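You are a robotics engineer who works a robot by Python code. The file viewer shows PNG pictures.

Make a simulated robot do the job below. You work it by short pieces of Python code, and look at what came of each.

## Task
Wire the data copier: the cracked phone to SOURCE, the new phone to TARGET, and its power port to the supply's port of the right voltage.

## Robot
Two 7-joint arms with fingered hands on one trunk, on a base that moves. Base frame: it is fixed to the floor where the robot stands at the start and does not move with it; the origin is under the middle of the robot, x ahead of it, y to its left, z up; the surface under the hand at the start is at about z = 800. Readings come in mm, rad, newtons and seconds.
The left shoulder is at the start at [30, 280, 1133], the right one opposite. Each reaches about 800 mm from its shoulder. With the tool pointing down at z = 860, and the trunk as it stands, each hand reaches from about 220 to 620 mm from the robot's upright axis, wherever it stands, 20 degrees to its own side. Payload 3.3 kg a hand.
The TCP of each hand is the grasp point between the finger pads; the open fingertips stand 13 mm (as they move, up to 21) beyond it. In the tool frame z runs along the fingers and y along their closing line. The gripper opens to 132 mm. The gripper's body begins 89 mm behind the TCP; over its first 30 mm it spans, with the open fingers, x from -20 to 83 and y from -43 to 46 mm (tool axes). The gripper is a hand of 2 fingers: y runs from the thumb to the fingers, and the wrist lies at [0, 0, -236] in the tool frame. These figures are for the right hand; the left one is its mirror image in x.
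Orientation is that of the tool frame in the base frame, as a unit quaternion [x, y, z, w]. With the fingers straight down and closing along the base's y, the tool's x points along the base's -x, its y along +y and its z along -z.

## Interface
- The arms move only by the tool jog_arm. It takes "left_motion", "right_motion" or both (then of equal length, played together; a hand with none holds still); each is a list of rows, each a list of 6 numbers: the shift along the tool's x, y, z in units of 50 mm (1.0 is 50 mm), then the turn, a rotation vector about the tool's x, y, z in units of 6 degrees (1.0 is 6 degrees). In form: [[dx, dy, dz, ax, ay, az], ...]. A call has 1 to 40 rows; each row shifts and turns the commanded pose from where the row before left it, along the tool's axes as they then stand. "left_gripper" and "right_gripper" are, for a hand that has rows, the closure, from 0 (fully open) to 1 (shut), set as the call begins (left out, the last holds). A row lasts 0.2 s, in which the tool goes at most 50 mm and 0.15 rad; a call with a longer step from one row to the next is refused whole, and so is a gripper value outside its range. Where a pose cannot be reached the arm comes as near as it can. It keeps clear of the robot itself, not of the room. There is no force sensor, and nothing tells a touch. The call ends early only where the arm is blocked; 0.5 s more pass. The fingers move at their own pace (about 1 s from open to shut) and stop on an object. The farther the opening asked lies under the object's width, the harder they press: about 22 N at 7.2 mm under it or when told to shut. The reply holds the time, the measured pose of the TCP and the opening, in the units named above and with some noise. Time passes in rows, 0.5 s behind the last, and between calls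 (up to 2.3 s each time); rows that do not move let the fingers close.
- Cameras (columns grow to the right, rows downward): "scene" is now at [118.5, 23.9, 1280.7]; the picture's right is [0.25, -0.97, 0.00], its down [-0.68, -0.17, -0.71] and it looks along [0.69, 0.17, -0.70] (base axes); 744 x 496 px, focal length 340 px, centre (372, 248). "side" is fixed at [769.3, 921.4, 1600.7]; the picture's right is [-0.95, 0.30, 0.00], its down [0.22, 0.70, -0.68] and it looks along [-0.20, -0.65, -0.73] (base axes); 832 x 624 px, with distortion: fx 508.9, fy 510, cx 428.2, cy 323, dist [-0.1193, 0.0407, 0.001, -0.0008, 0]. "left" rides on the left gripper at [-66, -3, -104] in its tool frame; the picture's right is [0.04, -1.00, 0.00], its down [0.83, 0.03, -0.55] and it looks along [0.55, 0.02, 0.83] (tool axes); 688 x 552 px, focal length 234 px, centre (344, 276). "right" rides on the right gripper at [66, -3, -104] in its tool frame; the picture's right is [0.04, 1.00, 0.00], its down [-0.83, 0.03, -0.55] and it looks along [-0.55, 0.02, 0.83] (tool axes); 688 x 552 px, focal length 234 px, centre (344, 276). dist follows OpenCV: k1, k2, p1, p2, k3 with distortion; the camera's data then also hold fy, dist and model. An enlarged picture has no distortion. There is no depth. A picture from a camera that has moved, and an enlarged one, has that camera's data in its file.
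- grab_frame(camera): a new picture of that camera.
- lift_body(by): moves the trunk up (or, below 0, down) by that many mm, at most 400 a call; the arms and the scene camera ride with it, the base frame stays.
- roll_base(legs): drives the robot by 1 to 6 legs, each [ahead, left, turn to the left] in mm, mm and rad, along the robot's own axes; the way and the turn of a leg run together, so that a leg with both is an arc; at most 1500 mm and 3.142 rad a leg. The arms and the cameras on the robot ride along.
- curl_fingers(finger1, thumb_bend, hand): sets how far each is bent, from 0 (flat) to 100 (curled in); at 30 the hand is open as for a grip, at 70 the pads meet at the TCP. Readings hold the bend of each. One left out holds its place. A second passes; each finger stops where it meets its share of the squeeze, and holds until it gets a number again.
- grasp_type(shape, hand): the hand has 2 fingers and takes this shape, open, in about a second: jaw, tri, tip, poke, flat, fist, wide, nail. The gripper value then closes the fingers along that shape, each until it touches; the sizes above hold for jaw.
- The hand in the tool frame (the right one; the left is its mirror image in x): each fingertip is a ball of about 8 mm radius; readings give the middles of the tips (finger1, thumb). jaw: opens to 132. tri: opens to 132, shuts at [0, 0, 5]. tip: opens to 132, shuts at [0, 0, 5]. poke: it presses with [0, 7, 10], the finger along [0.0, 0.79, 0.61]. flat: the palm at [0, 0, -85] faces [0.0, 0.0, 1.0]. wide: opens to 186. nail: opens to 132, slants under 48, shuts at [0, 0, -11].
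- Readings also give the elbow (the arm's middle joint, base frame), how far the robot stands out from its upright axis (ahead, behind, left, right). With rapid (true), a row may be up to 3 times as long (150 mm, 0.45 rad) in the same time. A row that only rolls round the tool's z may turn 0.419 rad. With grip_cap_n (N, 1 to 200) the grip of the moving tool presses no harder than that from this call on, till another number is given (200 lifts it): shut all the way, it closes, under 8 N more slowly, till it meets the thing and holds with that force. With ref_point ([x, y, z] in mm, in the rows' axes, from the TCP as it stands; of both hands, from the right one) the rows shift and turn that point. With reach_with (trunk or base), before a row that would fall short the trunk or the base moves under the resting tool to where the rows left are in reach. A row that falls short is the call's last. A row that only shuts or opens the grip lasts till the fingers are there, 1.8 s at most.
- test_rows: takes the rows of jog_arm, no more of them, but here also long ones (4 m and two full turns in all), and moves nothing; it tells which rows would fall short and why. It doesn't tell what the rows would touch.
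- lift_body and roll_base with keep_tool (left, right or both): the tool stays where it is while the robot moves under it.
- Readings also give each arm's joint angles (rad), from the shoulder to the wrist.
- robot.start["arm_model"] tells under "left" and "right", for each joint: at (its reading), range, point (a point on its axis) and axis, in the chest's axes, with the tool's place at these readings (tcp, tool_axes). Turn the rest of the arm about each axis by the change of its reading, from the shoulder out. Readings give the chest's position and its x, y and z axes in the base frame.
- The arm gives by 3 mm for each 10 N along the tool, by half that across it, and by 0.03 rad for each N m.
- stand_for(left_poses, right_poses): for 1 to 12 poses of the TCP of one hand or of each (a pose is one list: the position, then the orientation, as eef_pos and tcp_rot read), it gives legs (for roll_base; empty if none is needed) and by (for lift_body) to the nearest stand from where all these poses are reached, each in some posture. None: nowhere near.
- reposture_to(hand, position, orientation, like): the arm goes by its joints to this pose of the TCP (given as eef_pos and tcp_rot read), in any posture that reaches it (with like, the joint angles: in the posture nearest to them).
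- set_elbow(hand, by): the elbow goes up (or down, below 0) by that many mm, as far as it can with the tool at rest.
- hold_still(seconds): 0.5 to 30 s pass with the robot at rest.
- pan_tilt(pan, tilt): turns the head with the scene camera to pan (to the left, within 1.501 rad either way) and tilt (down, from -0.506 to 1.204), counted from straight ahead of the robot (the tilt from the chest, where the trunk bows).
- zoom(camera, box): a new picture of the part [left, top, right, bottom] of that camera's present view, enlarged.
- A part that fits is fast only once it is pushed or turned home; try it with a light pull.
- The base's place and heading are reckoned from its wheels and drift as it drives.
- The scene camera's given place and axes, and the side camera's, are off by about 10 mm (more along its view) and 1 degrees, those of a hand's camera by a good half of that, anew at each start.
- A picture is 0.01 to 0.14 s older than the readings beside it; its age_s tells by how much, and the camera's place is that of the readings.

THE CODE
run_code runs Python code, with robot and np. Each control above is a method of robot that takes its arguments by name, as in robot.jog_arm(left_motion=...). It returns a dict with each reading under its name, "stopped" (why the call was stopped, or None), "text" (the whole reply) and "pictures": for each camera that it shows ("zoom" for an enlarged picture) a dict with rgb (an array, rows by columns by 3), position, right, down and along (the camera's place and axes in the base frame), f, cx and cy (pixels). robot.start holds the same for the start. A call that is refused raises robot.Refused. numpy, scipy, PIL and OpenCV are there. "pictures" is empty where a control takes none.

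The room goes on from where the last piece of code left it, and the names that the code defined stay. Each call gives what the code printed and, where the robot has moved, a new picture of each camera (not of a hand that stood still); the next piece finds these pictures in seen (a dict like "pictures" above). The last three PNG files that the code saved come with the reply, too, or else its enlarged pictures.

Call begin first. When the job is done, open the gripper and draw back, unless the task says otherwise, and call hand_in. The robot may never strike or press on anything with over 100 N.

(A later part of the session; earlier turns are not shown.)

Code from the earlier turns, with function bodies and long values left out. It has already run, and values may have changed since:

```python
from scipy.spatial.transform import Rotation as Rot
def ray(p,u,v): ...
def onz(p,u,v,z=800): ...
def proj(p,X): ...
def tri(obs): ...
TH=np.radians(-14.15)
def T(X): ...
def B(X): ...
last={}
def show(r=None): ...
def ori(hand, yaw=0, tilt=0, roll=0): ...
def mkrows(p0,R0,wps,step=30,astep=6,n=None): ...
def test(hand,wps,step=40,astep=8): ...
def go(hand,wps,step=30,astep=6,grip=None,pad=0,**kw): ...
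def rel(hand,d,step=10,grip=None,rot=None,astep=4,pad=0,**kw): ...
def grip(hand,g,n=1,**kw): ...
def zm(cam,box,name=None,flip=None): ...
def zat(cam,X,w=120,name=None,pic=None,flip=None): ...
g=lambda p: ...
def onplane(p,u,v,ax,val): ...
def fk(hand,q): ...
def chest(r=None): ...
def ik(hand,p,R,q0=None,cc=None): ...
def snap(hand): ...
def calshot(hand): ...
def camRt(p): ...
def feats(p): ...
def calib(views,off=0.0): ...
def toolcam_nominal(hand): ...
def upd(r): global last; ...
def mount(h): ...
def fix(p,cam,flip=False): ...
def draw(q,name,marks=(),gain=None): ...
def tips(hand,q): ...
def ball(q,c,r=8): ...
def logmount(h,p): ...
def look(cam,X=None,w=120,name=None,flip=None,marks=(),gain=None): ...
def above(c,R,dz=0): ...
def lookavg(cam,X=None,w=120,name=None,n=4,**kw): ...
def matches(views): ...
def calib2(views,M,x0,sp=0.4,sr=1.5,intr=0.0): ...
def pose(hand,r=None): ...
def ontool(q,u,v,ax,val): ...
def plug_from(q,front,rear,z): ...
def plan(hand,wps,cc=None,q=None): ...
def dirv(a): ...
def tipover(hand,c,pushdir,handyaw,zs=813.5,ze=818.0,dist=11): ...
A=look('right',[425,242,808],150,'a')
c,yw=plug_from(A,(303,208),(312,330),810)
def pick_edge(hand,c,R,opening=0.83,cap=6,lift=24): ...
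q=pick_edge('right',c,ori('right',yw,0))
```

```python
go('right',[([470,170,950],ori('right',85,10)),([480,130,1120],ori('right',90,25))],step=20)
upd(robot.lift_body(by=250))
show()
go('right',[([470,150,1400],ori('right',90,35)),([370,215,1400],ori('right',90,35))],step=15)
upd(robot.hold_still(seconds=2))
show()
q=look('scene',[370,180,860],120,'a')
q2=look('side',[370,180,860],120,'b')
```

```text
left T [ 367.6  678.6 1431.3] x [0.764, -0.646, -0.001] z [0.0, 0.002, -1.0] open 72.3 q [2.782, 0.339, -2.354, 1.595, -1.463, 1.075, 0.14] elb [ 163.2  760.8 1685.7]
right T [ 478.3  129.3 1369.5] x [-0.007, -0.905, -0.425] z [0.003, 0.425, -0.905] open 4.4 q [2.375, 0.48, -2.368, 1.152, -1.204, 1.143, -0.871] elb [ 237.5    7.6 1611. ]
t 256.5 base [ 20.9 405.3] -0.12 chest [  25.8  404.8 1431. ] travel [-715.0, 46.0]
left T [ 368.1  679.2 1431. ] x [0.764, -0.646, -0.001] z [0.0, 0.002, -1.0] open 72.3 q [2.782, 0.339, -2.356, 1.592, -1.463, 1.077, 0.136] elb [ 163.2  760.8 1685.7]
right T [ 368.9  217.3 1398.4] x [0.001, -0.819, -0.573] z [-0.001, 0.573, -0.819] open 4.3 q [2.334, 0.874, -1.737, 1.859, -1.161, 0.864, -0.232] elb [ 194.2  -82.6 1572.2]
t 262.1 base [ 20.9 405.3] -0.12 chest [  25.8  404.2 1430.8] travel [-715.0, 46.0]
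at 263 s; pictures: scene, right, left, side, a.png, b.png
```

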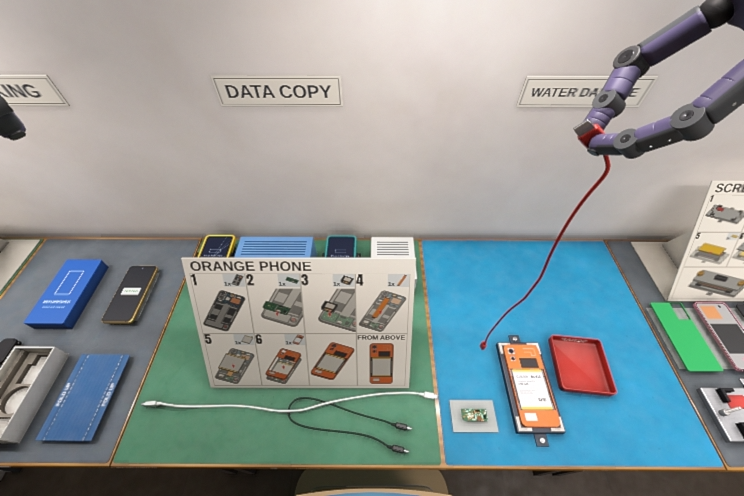

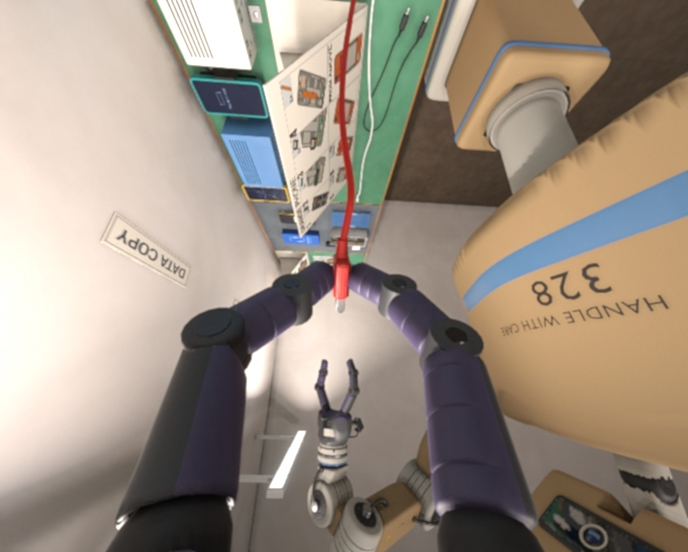

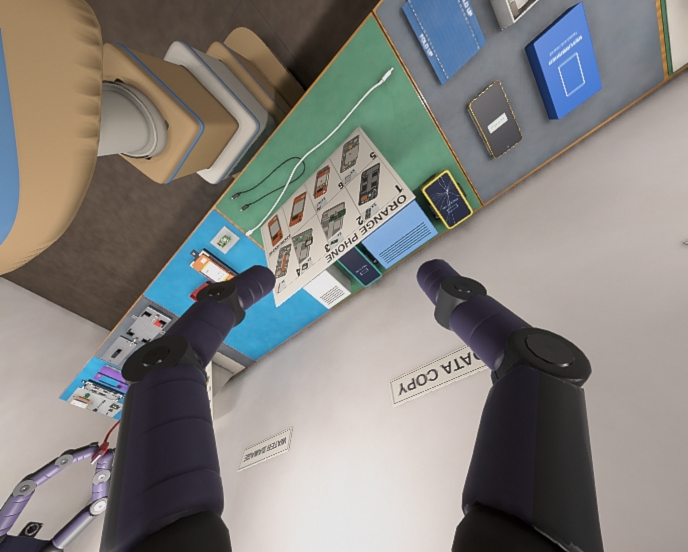

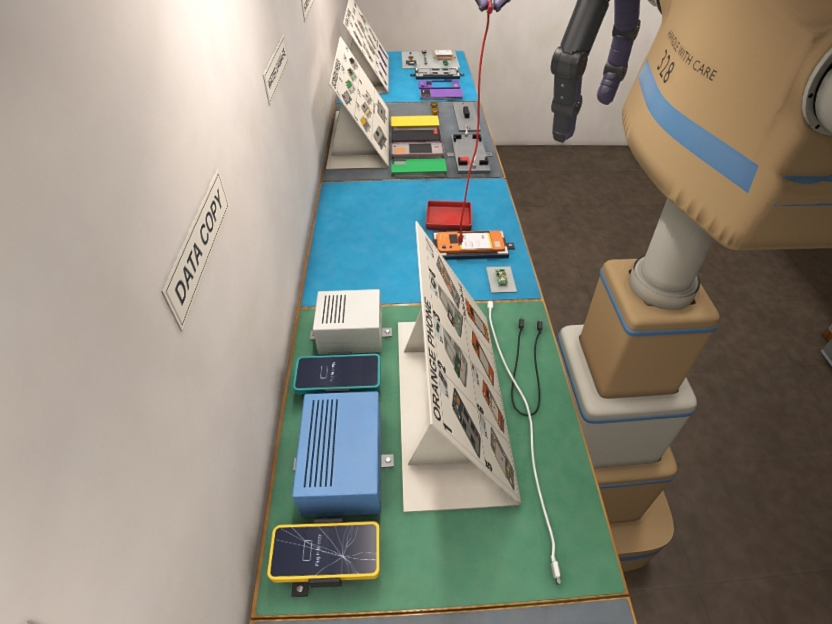

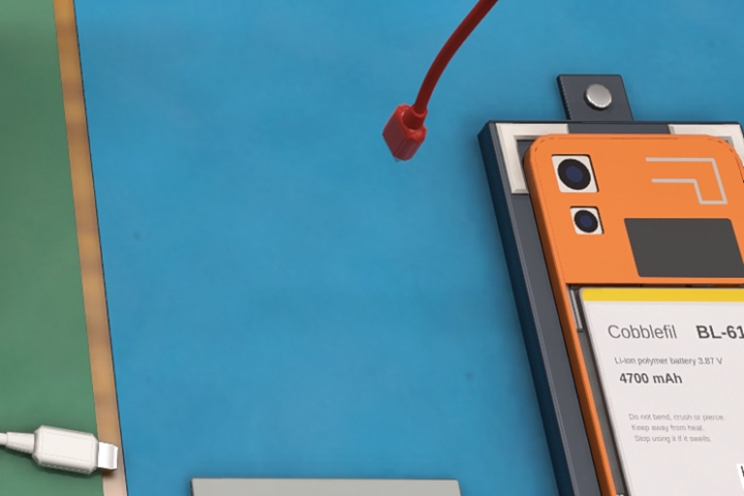

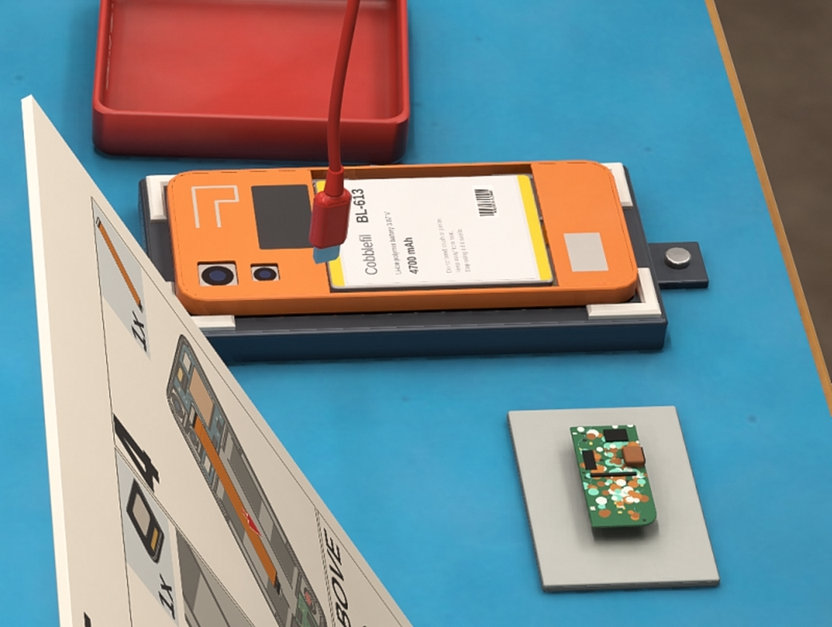

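```python
print(tri([(q,399,160),(q2,324,260)]),tri([(q,413,108),(q2,336,168)]))
go('right',[([430,220,1390],ori('right',30,35)),([515,235,1375],ori('right',-25,35))],step=15,astep=4)
upd(robot.hold_still(seconds=2))
show()
q=look('scene',[490,250,850],120,'a')
```

```text
(array([397.4, 167.6, 873.3]), array([2.3, 2.3])) (array([396.8, 174.6, 916.7]), array([1.4, 1.4]))
left T [ 365.8  680.6 1431.9] x [0.764, -0.646, 0.0] z [0.0, 0.0, -1.0] open 72.3 q [2.78, 0.346, -2.351, 1.6, -1.461, 1.07, 0.147] elb [ 160.5  765.1 1689.3]
right T [ 513.6  235.5 1375.5] x [-0.738, 0.351, -0.576] z [0.522, -0.243, -0.817] open 4.5 q [2.485, 0.021, -2.131, 1.588, -1.269, 0.321, 1.848] elb [ 231.3  142.3 1654.8]
t 273.3 base [ 20.9 405.3] -0.12 chest [  25.4  406.  1432.1] travel [-715.0, 46.0]
at 273 s; pictures: scene, right, side, a.png
```

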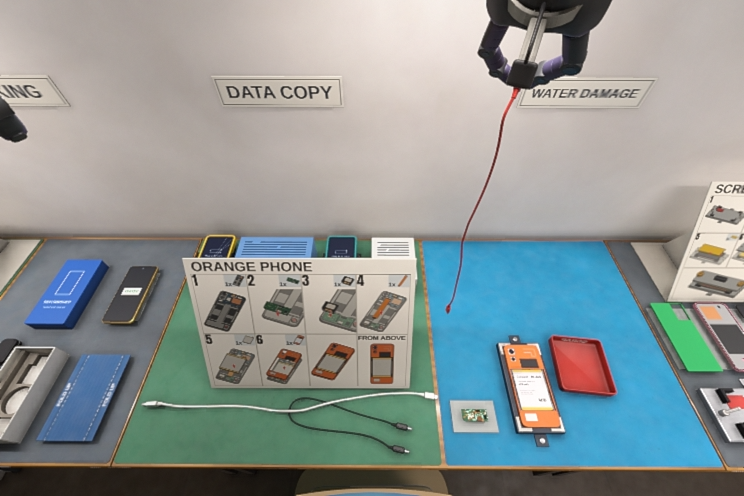

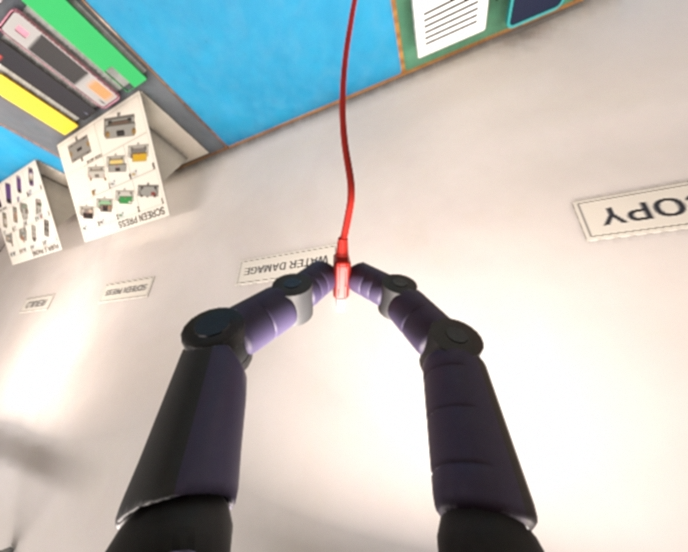

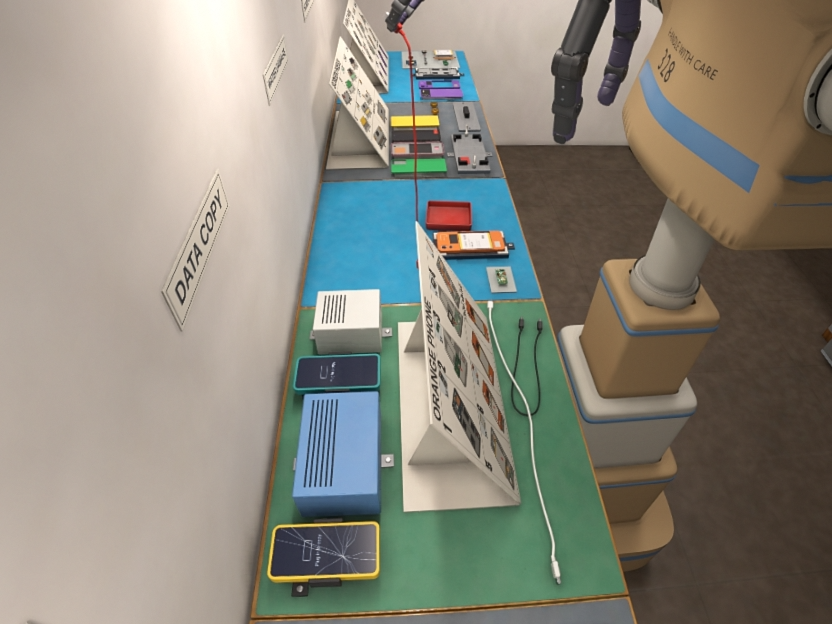

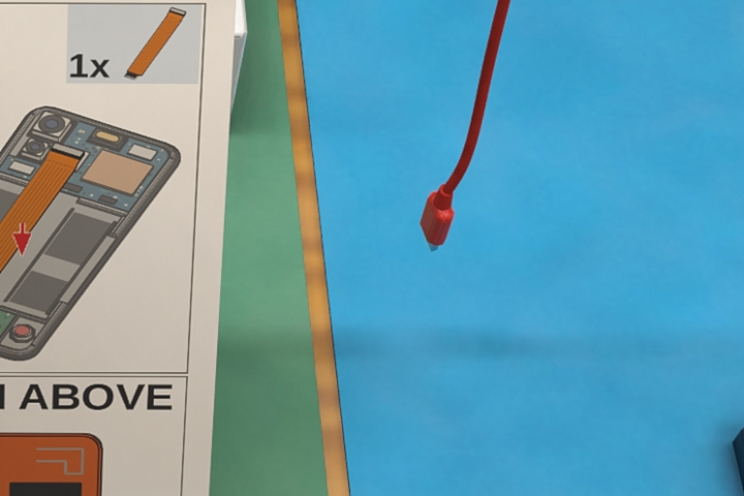

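```python
rel('right',[0,-12,-35],step=10)
upd(robot.hold_still(seconds=1.5))
p=look('scene'); 
q=look('scene',[490,240,830],50,'a')
q2=look('side',[490,240,830],70,'b')
```

```text
at 277 s; pictures: scene, right, side, a.png, b.png
```

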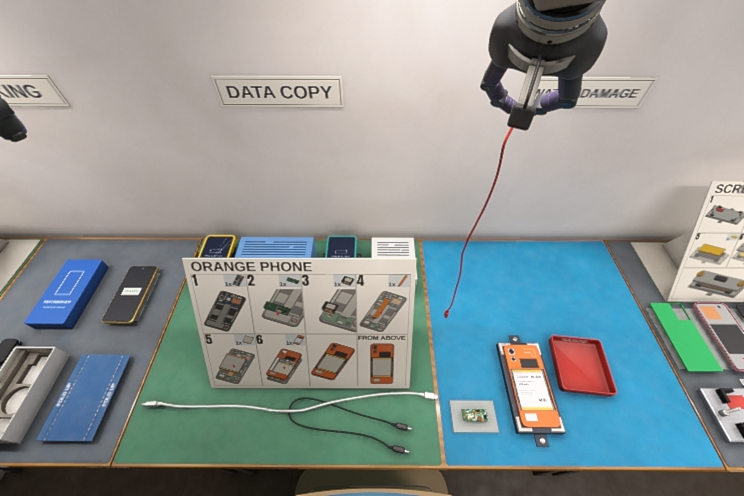

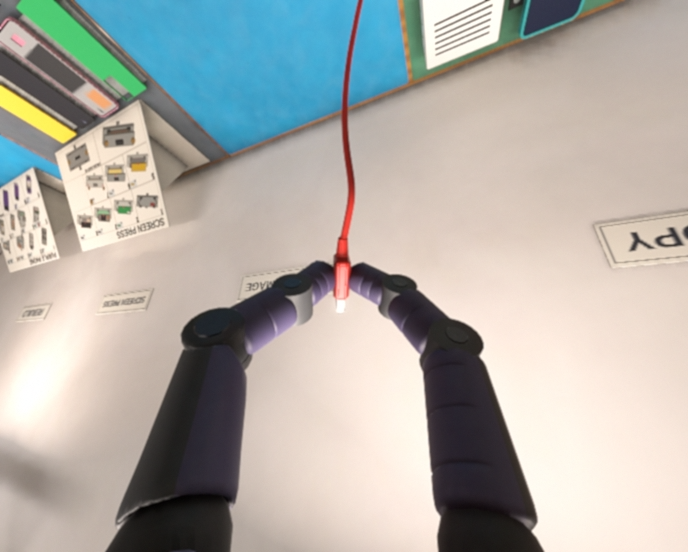

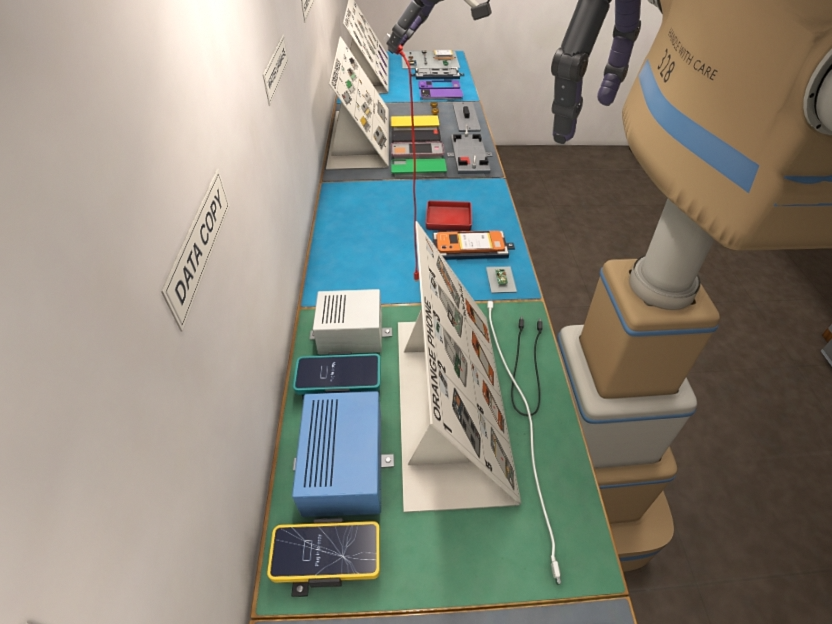

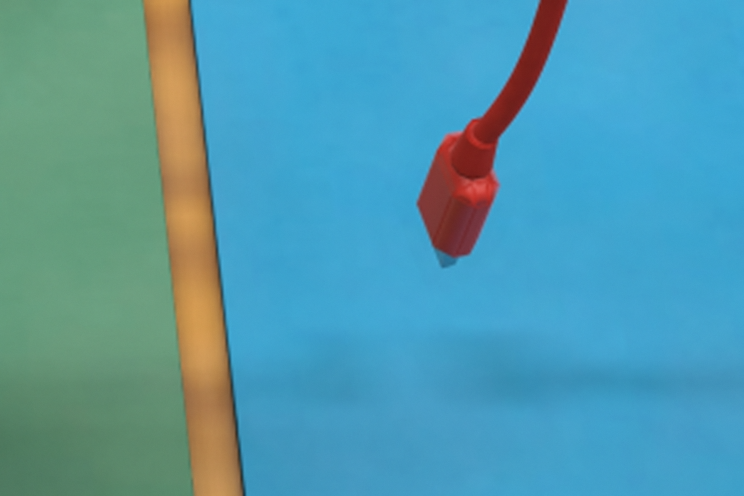

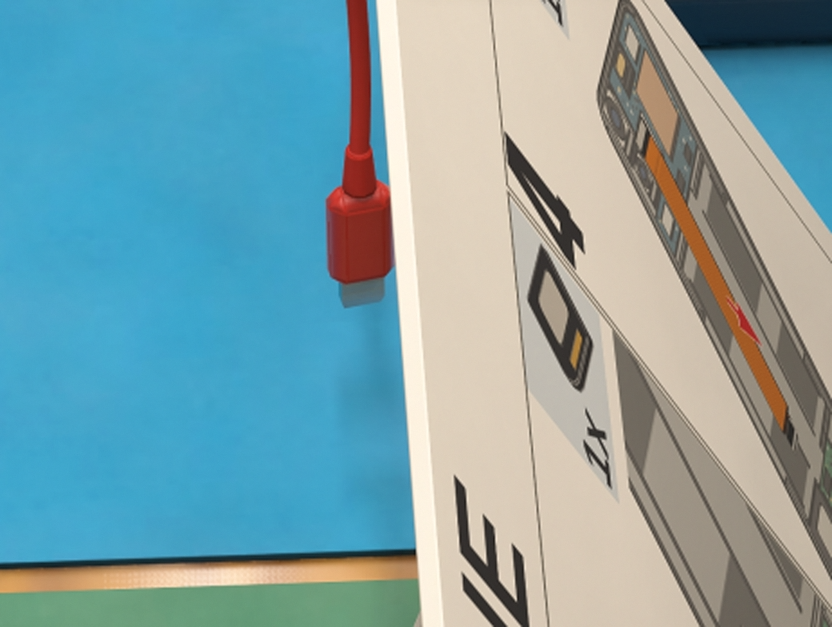

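```python
print(tri([(q,446,265),(q2,362,304)]),pose('right')[0])
go('right',[([505,280,1342],ori('right',48,35))],step=10,astep=4)
upd(robot.hold_still(seconds=2))
q=look('scene',[490,255,830],60,'a')
go('right',[([500,280,1322],None),([450,282,1285],None),([375,280,1210],ori('right',60,30))],step=10,astep=4)
upd(robot.lift_body(by=-130,keep_tool='right'))
go('right',[([345,240,1165],ori('right',75,25)),([365,195,1115],ori('right',80,20)),([440,195,1035],ori('right',80,15))],step=10,astep=4)
show()
```

```text
(array([497.4, 223.2, 814.9]), array([3.1, 3.1])) [ 514.4  222.8 1341.1]
left T [ 367.9  679.  1302.3] x [0.765, -0.644, 0.0] z [0.0, 0.0, -1.0] open 72.3 q [2.786, 0.353, -2.337, 1.609, -1.468, 1.063, 0.152] elb [ 164.6  767.  1556.5]
right T [ 437.9  195.4 1033.2] x [-0.163, -0.952, -0.261] z [0.043, 0.257, -0.965] open 4.5 q [2.028, 0.588, -2.194, 1.796, -0.867, 0.337, -0.168] elb [ 277.   -17.3 1400.3]
t 296.7 base [ 20.9 405.3] -0.12 chest [  27.9  404.9 1304.6] travel [-585.0, 176.0]
at 297 s; pictures: scene, right, left, side, a.png
```

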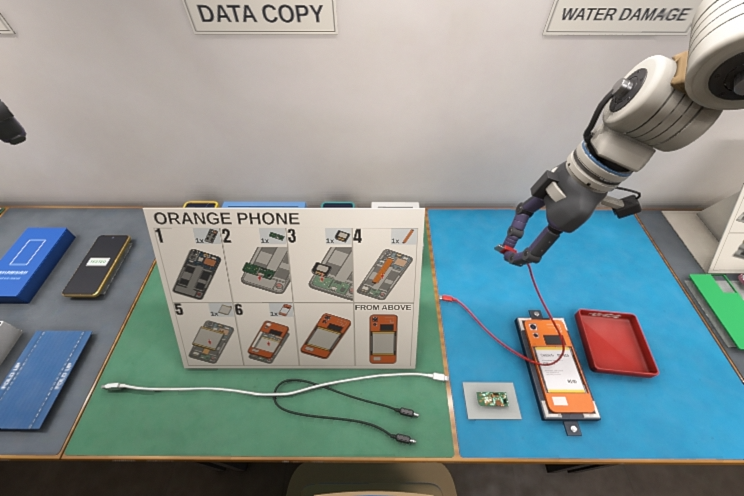

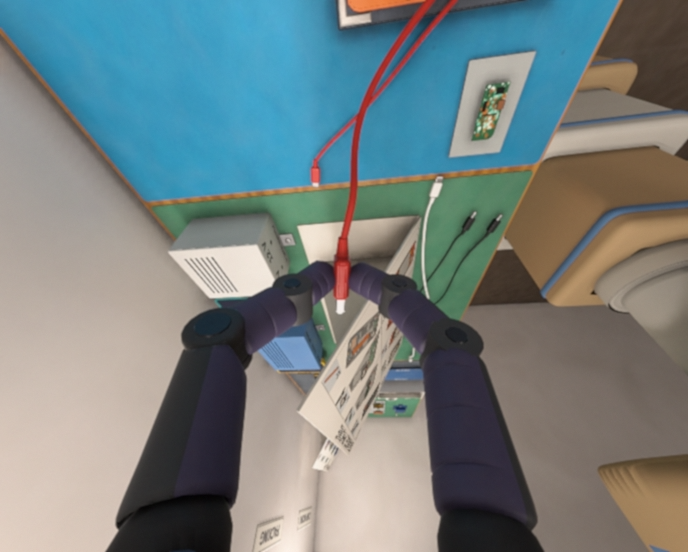

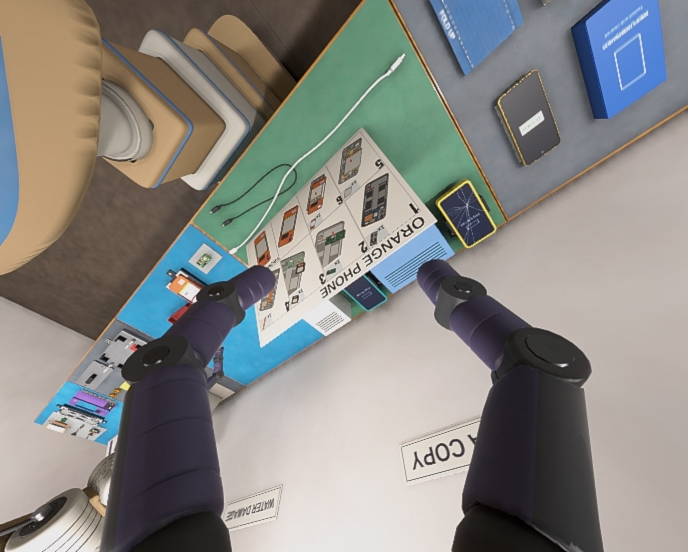

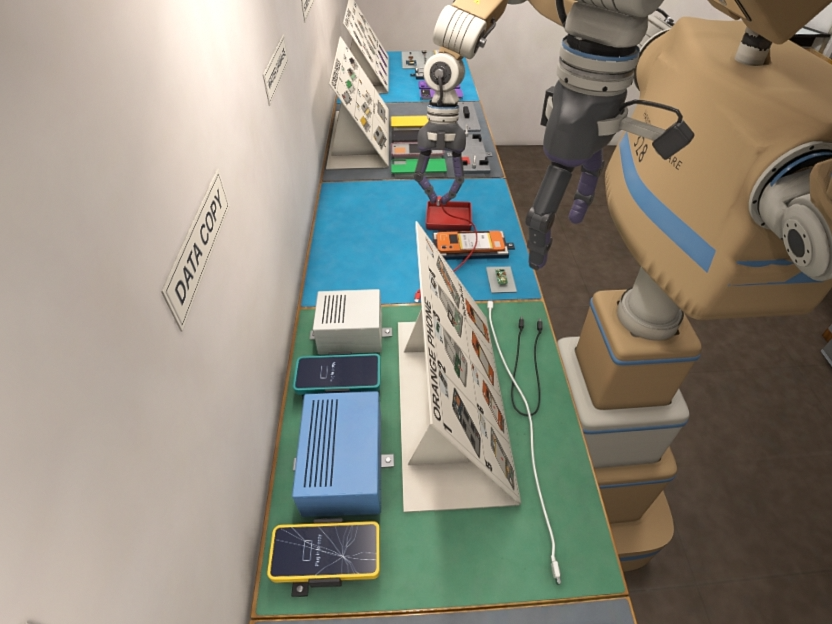

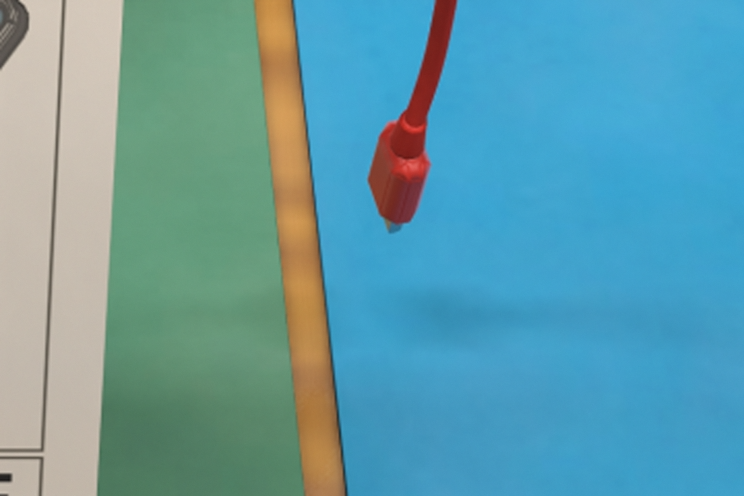

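```python
go('right',[([450,250,1130],ori('right',60,15)),([500,255,1060],ori('right',30,15))],step=12,astep=4)
upd(robot.lift_body(by=-130,keep_tool='right'))
go('right',[([600,235,930],ori('right',10,25))],step=12,astep=4)
show()
```

```text
left T [ 368.   679.7 1171.1] x [0.765, -0.644, 0.0] z [0.0, 0.0, -1.0] open 72.3 q [2.829, 0.363, -2.334, 1.637, -1.459, 1.068, 0.173] elb [ 162.8  768.4 1426.4]
right T [597.6 235.6 928.4] x [-0.892, -0.169, -0.42] z [0.413, 0.079, -0.907] open 4.5 q [1.911, 0.26, -2.025, 1.309, -1.002, 0.044, 0.909] elb [ 326.3   73.2 1251.8]
t 306.7 base [ 20.9 405.3] -0.12 chest [  31.7  405.6 1172.8] travel [-455.0, 306.0]
at 307 s; pictures: scene, right, left, side
```

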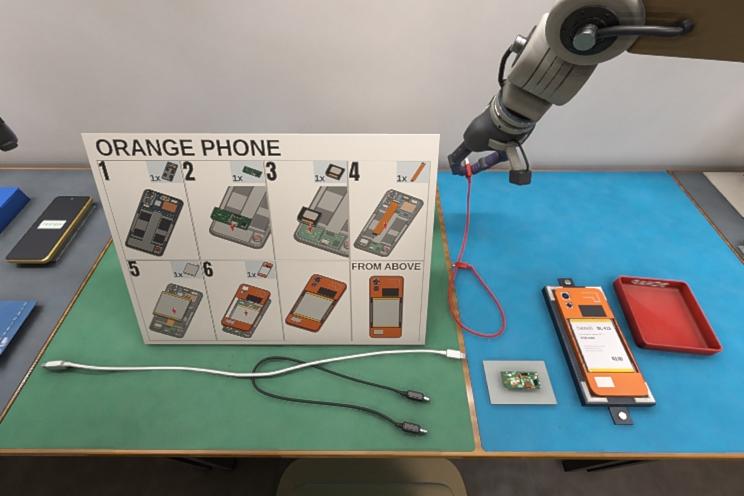

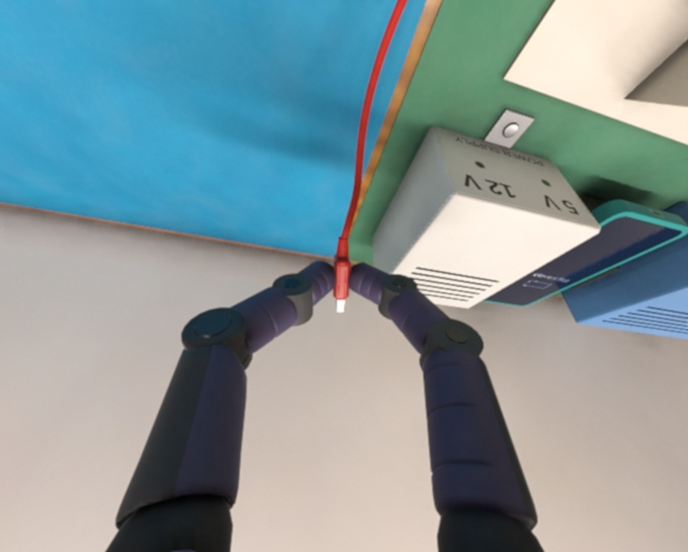

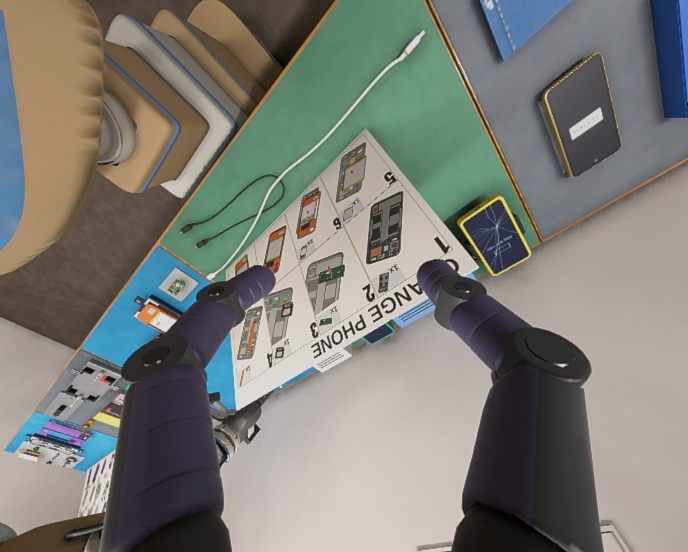

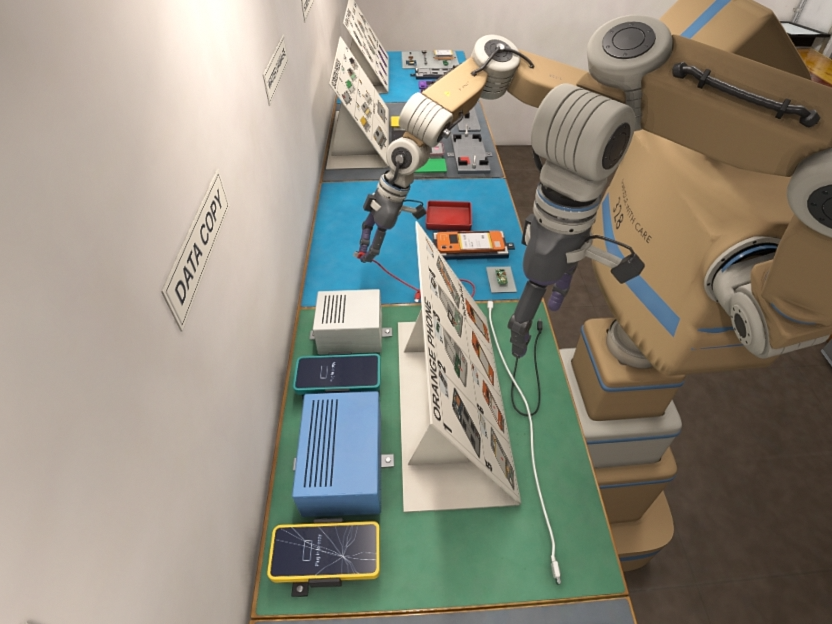

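```python
R1=Rot.from_euler('z',-10,degrees=True).as_matrix()@Rot.from_euler('x',65,degrees=True).as_matrix()@ori('right',0,0)
c=np.array([605,225,838.])
print(R1[:,2]); plan('right',[(above(c,R1,40),R1),(above(c,R1),R1)])
```

```text
[ 0.2  0.9 -0.4]
[604.2 220.5 880.1] 2.4 [1.28, 0.29, -1.93, 0.2, -0.0, 1.35, 1.24] elb [ 316.   65. 1073.] wr [564.  11. 981.]
[604.2 220.5 840.1] 12.1 [1.21, 0.28, -1.91, 0.2, 0.0, 1.28, 1.18] elb [ 309.   67. 1055.] wr [550.  15. 947.]
at 307 s; pictures: none, as the robot has not moved
```

```python
upd(robot.roll_base(legs=[[10,-90,0]],keep_tool='right'))
c=np.array([600,220,838.])
plan('right',[(above(c,R1,40),R1),(above(c,R1),R1)])
go('right',[(above(c,R1,45),R1),(above(c,R1),R1)],step=12,astep=5)
q=look('scene',c,90,'a')
grip('right',0.84,n=3)
q=look('scene',c,90,'b')
rel('right',[0,-45,8],step=10)
rel('right',[0,-10,60],step=20)
q=look('scene',c-[0,0,20],90,'c')
show()
```

```text
[599.2 215.5 880.1] 0.0 [1.32, 0.35, -1.66, 0.63, -0.49, 0.94, 0.86] elb [ 328.  -37. 1095.] wr [562.   5. 980.]
[599.2 215.5 840.1] 0.0 [1.24, 0.21, -1.79, 0.35, -0.28, 1.1, 0.96] elb [ 326.    2. 1067.] wr [562.   5. 940.]
left T [ 376.8  590.1 1171.1] x [0.765, -0.644, 0.0] z [0.0, 0.0, -1.0] open 72.3 q [2.822, 0.372, -2.327, 1.648, -1.454, 1.058, 0.187] elb [ 172.5  680.6 1431.9]
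right T [596.8 161.7 907.2] x [-0.985, 0.171, 0.002] z [0.154, 0.893, -0.422] open 23.0 q [1.384, 0.503, -1.658, 0.752, -0.567, 0.976, 0.829] elb [ 316.2  -81.  1110.5]
t 318.5 base [ 29.6 313.8] -0.06 chest [  41.6  315.5 1175.5] travel [-457.0, 304.0]
at 319 s; pictures: scene, right, left, side, a.png, b.png, c.png
```

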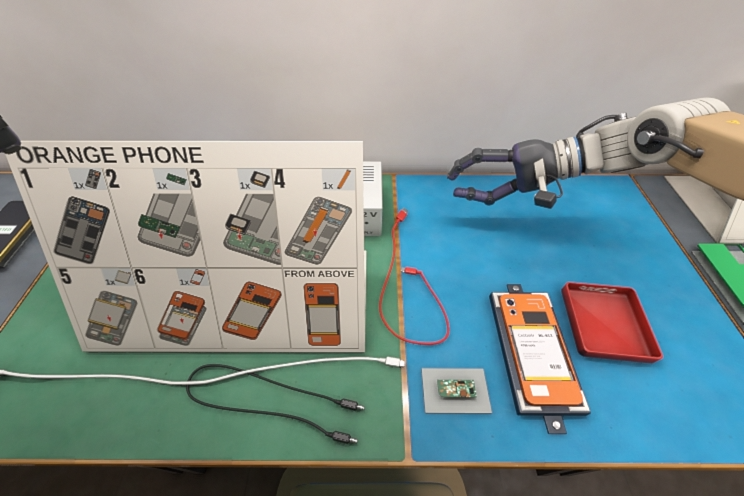

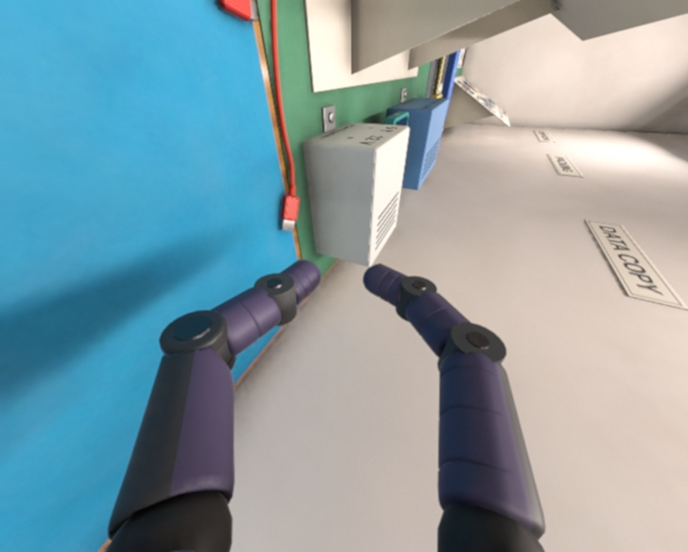

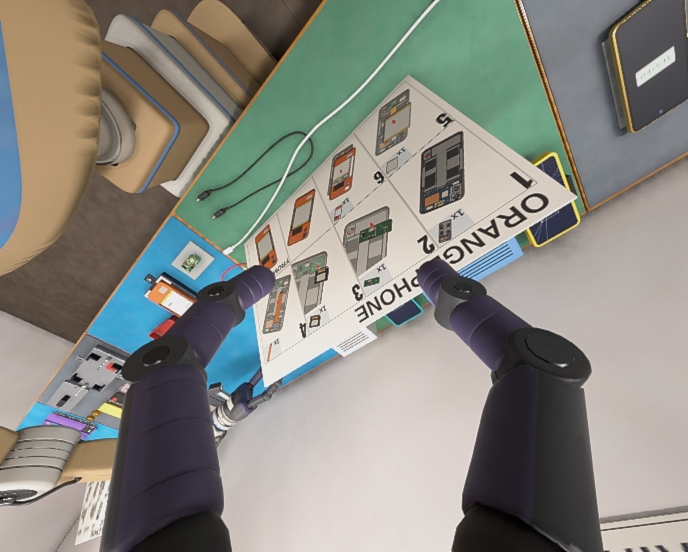

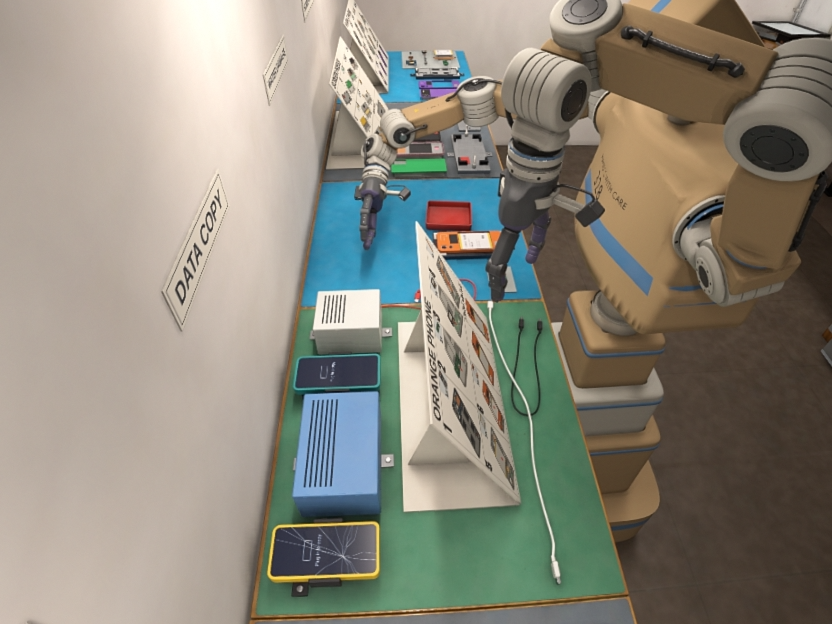

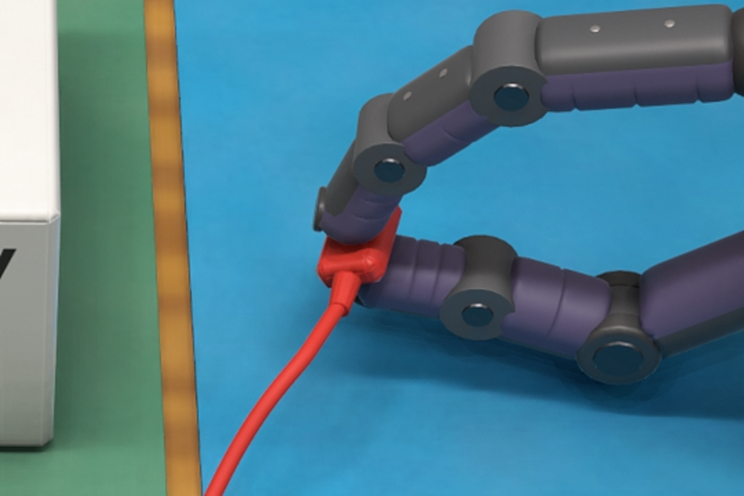

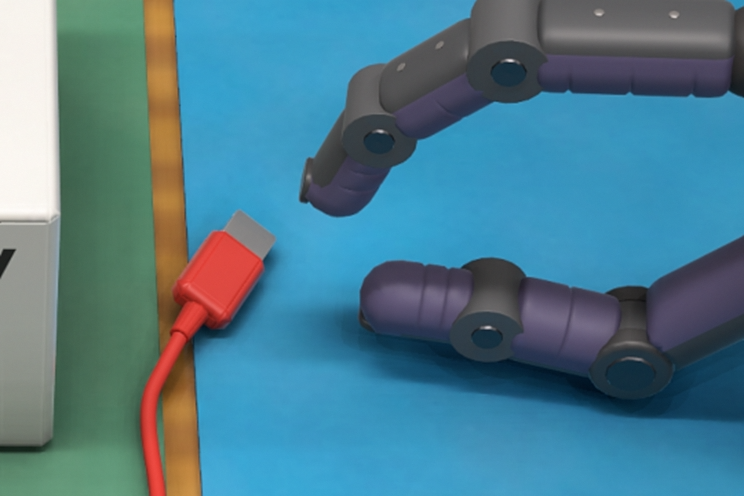

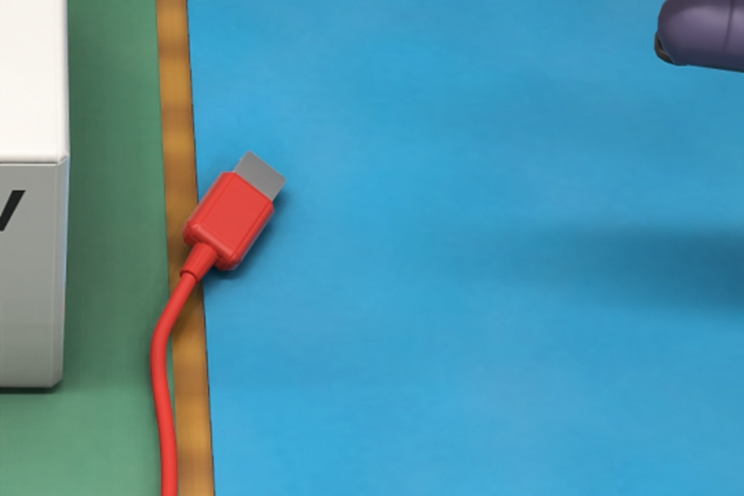

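```python
go('right',[([480,120,1000],ori('right',0,10,20)),([420,150,1150],ori('right',40,0))],step=30,astep=8,grip=0.45)
c0,C0=chest(); print(c0,np.round(C0,3).tolist())
for yw in (90,-90):
  for dz in (60,110,160):
    print(yw,dz)
    plan('right',[([478,548,1048],ori('right',yw))],cc=(np.array([45,560,1175+dz]),np.eye(3)))
    plan('right',[([630,-70,1048],ori('right',yw,0,0))],cc=(np.array([55,150,1175+dz]),np.eye(3)))
```

```text
[  41.2  316.1 1174.4] [[0.999, 0.004, 0.034], [-0.004, 1.0, 0.0], [-0.034, -0.0, 0.999]]
90 60
[ 478  548 1048] 1.0 [2.18, -0.37, -2.39, 1.04, -0.84, 0.99, -0.02] elb [ 289.  402. 1371.] wr [ 477.  547. 1284.]
[ 630  -70 1048] 29.9 [1.92, -0.07, -2.54, 0.56, -1.13, 0.97, -0.83] elb [ 351.  -95. 1315.] wr [ 586.  -79. 1279.]
90 110
[ 478  548 1048] 0.0 [2.06, -0.37, -2.38, 1.05, -0.84, 0.87, -0.02] elb [ 303.  403. 1394.] wr [ 478.  548. 1284.]
[ 630  -70 1048] 25.3 [1.81, -0.08, -2.54, 0.51, -1.08, 0.92, -0.81] elb [ 357.  -93. 1334.] wr [ 592.  -78. 1281.]
90 160
[ 478  548 1048] 0.0 [1.91, -0.37, -2.33, 0.98, -0.94, 0.73, -0.1] elb [ 316.  404. 1405.] wr [ 478.  548. 1284.]
[ 630  -70 1048] 23.5 [1.7, -0.08, -2.54, 0.46, -1.01, 0.87, -0.78] elb [ 361.  -92. 1352.] wr [ 595.  -77. 1283.]
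-90 60
[ 478  548 1048] 1.5 [2.13, -0.37, -2.3, 0.96, -1.04, 0.95, 2.97] elb [ 294.  404. 1360.] wr [ 477.  546. 1284.]
[ 630  -70 1048] 29.9 [1.92, -0.07, -2.54, 0.56, -1.13, 0.97, 2.31] elb [ 351.  -95. 1315.] wr [ 586.  -79. 1279.]
-90 110
[ 478  548 1048] 0.0 [1.96, -0.37, -2.2, 0.89, -1.16, 0.77, 2.87] elb [ 310.  406. 1372.] wr [ 478.  548. 1284.]
[ 630  -70 1048] 25.3 [1.81, -0.08, -2.54, 0.51, -1.08, 0.92, 2.33] elb [ 357.  -93. 1334.] wr [ 592.  -78. 1281.]
-90 160
[ 478  548 1048] 0.0 [1.8, -0.37, -2.13, 0.81, -1.23, 0.6, 2.79] elb [ 320.  407. 1382.] wr [ 478.  548. 1284.]
[ 630  -70 1048] 23.5 [1.7, -0.08, -2.54, 0.46, -1.01, 0.87, 2.36] elb [ 361.  -92. 1352.] wr [ 595.  -77. 1283.]
at 322 s; pictures: scene, right, side
```

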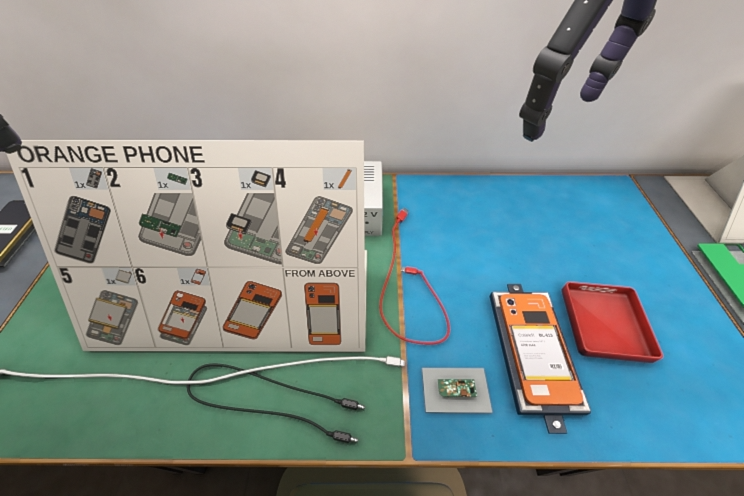

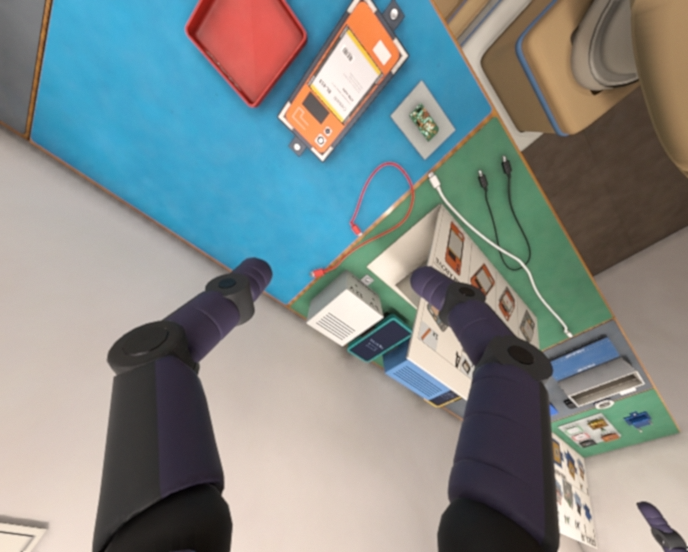

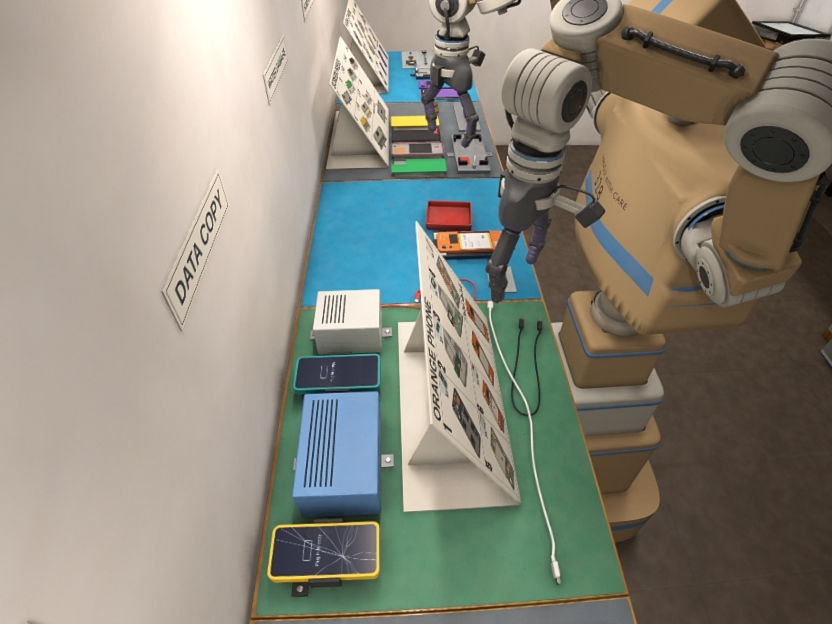

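```python
def base():
    b=last['robot x, y, heading']; p=T([b[0],b[1],0]); return p[0],p[1],np.degrees(b[2]-TH)
def base_to(U,V,H=None,**kw):
    u,v,h=base(); a=np.radians(h); d=np.array([U-u,V-v]); legs=[]
    f=d@[np.cos(a),np.sin(a)]; l=d@[-np.sin(a),np.cos(a)]
    if np.hypot(f,l)>2: legs.append([float(f),float(l),0.])
    if H is not None and abs(H-h)>0.3: legs.append([0.,0.,float(np.radians(H-h))])
    if legs: upd(robot.roll_base(legs=legs,**kw))
    print('base',np.round(base(),1))
upd(robot.lift_body(by=120))
go('left',[([330,660,1260],ori('left',0))],step=30)
go('right',[([430,200,1200],ori('right',80))],step=30)
base_to(5,315,15)
base_to(5,530,15)
show()
go('right',[([460,540,1170],ori('right',90)),([484,548,1120],None)],step=25)
show()
q=look('right',None,name='a',marks=[np.array([[494,335,1069],[494,760,1069]])])
```

```text
base [  6.1 318.6  15. ]
base [  8.5 528.5  14.8]
left T [ 205.8  933.4 1261.5] x [0.966, 0.258, 0.004] z [0.004, -0.001, -1.0] open 72.3 q [2.913, 0.648, -2.375, 1.929, -1.482, 0.941, 0.894] elb [  -9.7  977.6 1526.3]
right T [ 423.1  515.9 1199.2] x [0.086, -0.996, 0.004] z [-0.001, -0.004, -1.0] open 72.7 q [2.445, 0.019, -2.168, 1.447, -1.141, 0.925, -0.04] elb [ 288.8  329.9 1508.8]
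t 333.3 base [  8.5 528.5] 14.84 chest [  11.   529.  1293.9] travel [-577.0, 184.0]
left T [ 205.6  933.6 1261.5] x [0.966, 0.258, 0.004] z [0.004, -0.001, -1.0] open 72.3 q [2.915, 0.649, -2.375, 1.93, -1.484, 0.941, 0.894] elb [ -11.5  976.3 1531.4]
right T [ 481.6  548.3 1118.2] x [0.0, -1.0, 0.003] z [0.0, -0.003, -1.0] open 72.7 q [2.183, -0.145, -2.323, 1.117, -1.056, 0.887, -0.052] elb [ 319.8  383.4 1442. ]
t 335.1 base [  8.4 528.3] 14.84 chest [  11.4  529.2 1293.9] travel [-577.0, 184.0]
at 335 s; pictures: scene, right, left, side, a.png
```

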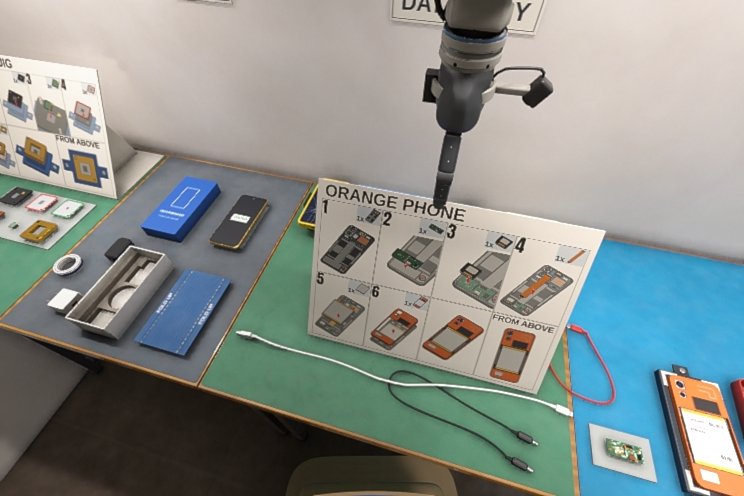

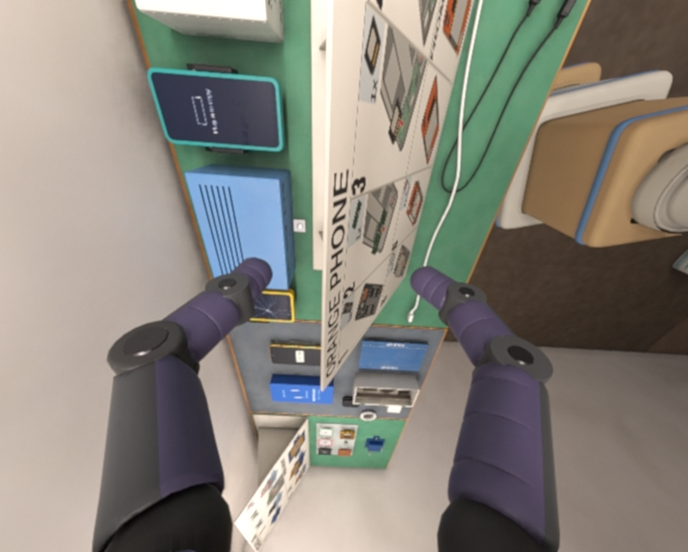

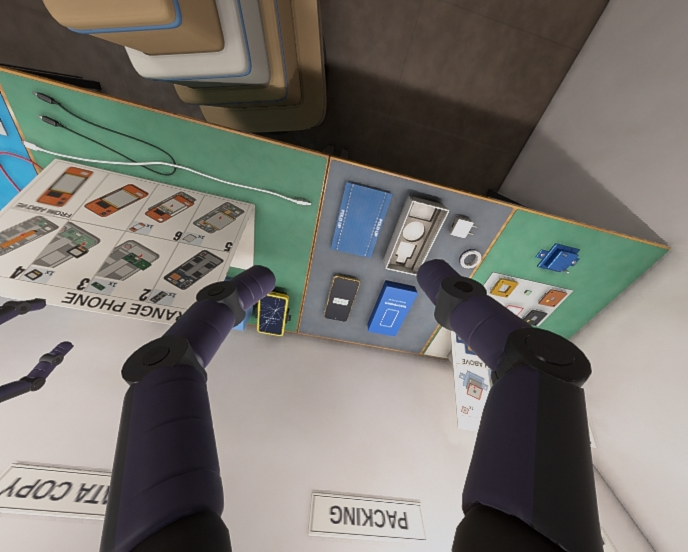

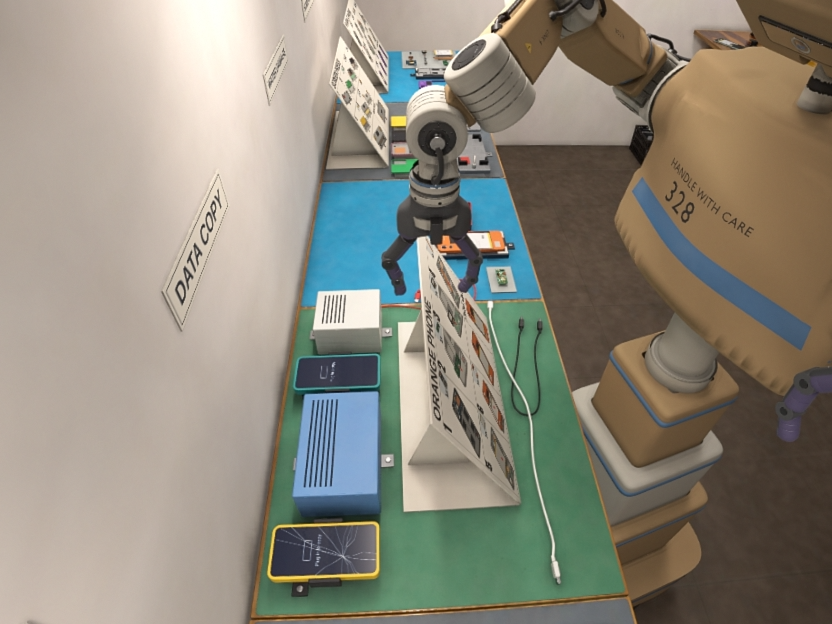

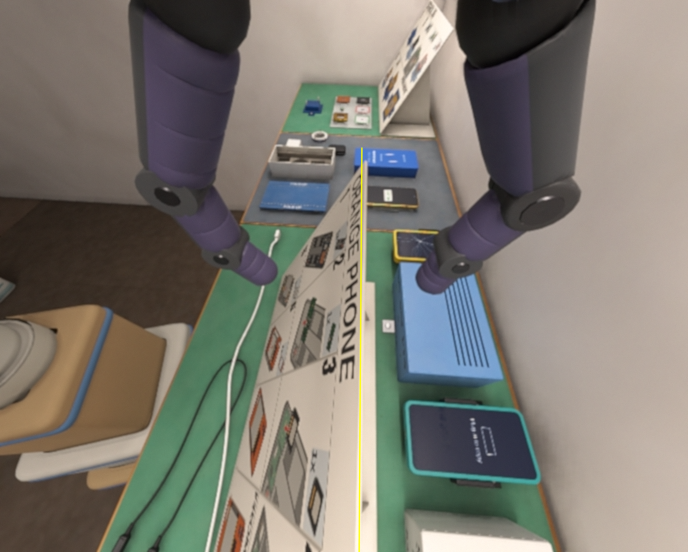

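```python
print('left end',onz(q,364,163,1069),'base back-left',onz(q,373,283,804))
s=look('scene')
print(onz(s,320,178,1069),onz(s,606,231,1069),onz(s,308,335,802),onz(s,535,396,802))
print(tri([(q,364,163),(s,320,178)]))
print('screw',onz(q,389,326,808))
```

```text
left end [ 496.5  728.3 1069. ] base back-left [537.1 736.7 804. ]
[ 499.3  743.  1069. ] [ 494.3  312.1 1069. ] [342.  744.4 802. ] [336.  316.9 802. ]
(array([ 499. ,  742.1, 1064.7]), array([3.8, 3.8]))
screw [564.  642.8 808. ]
at 335 s; pictures: none, as the robot has not moved
```

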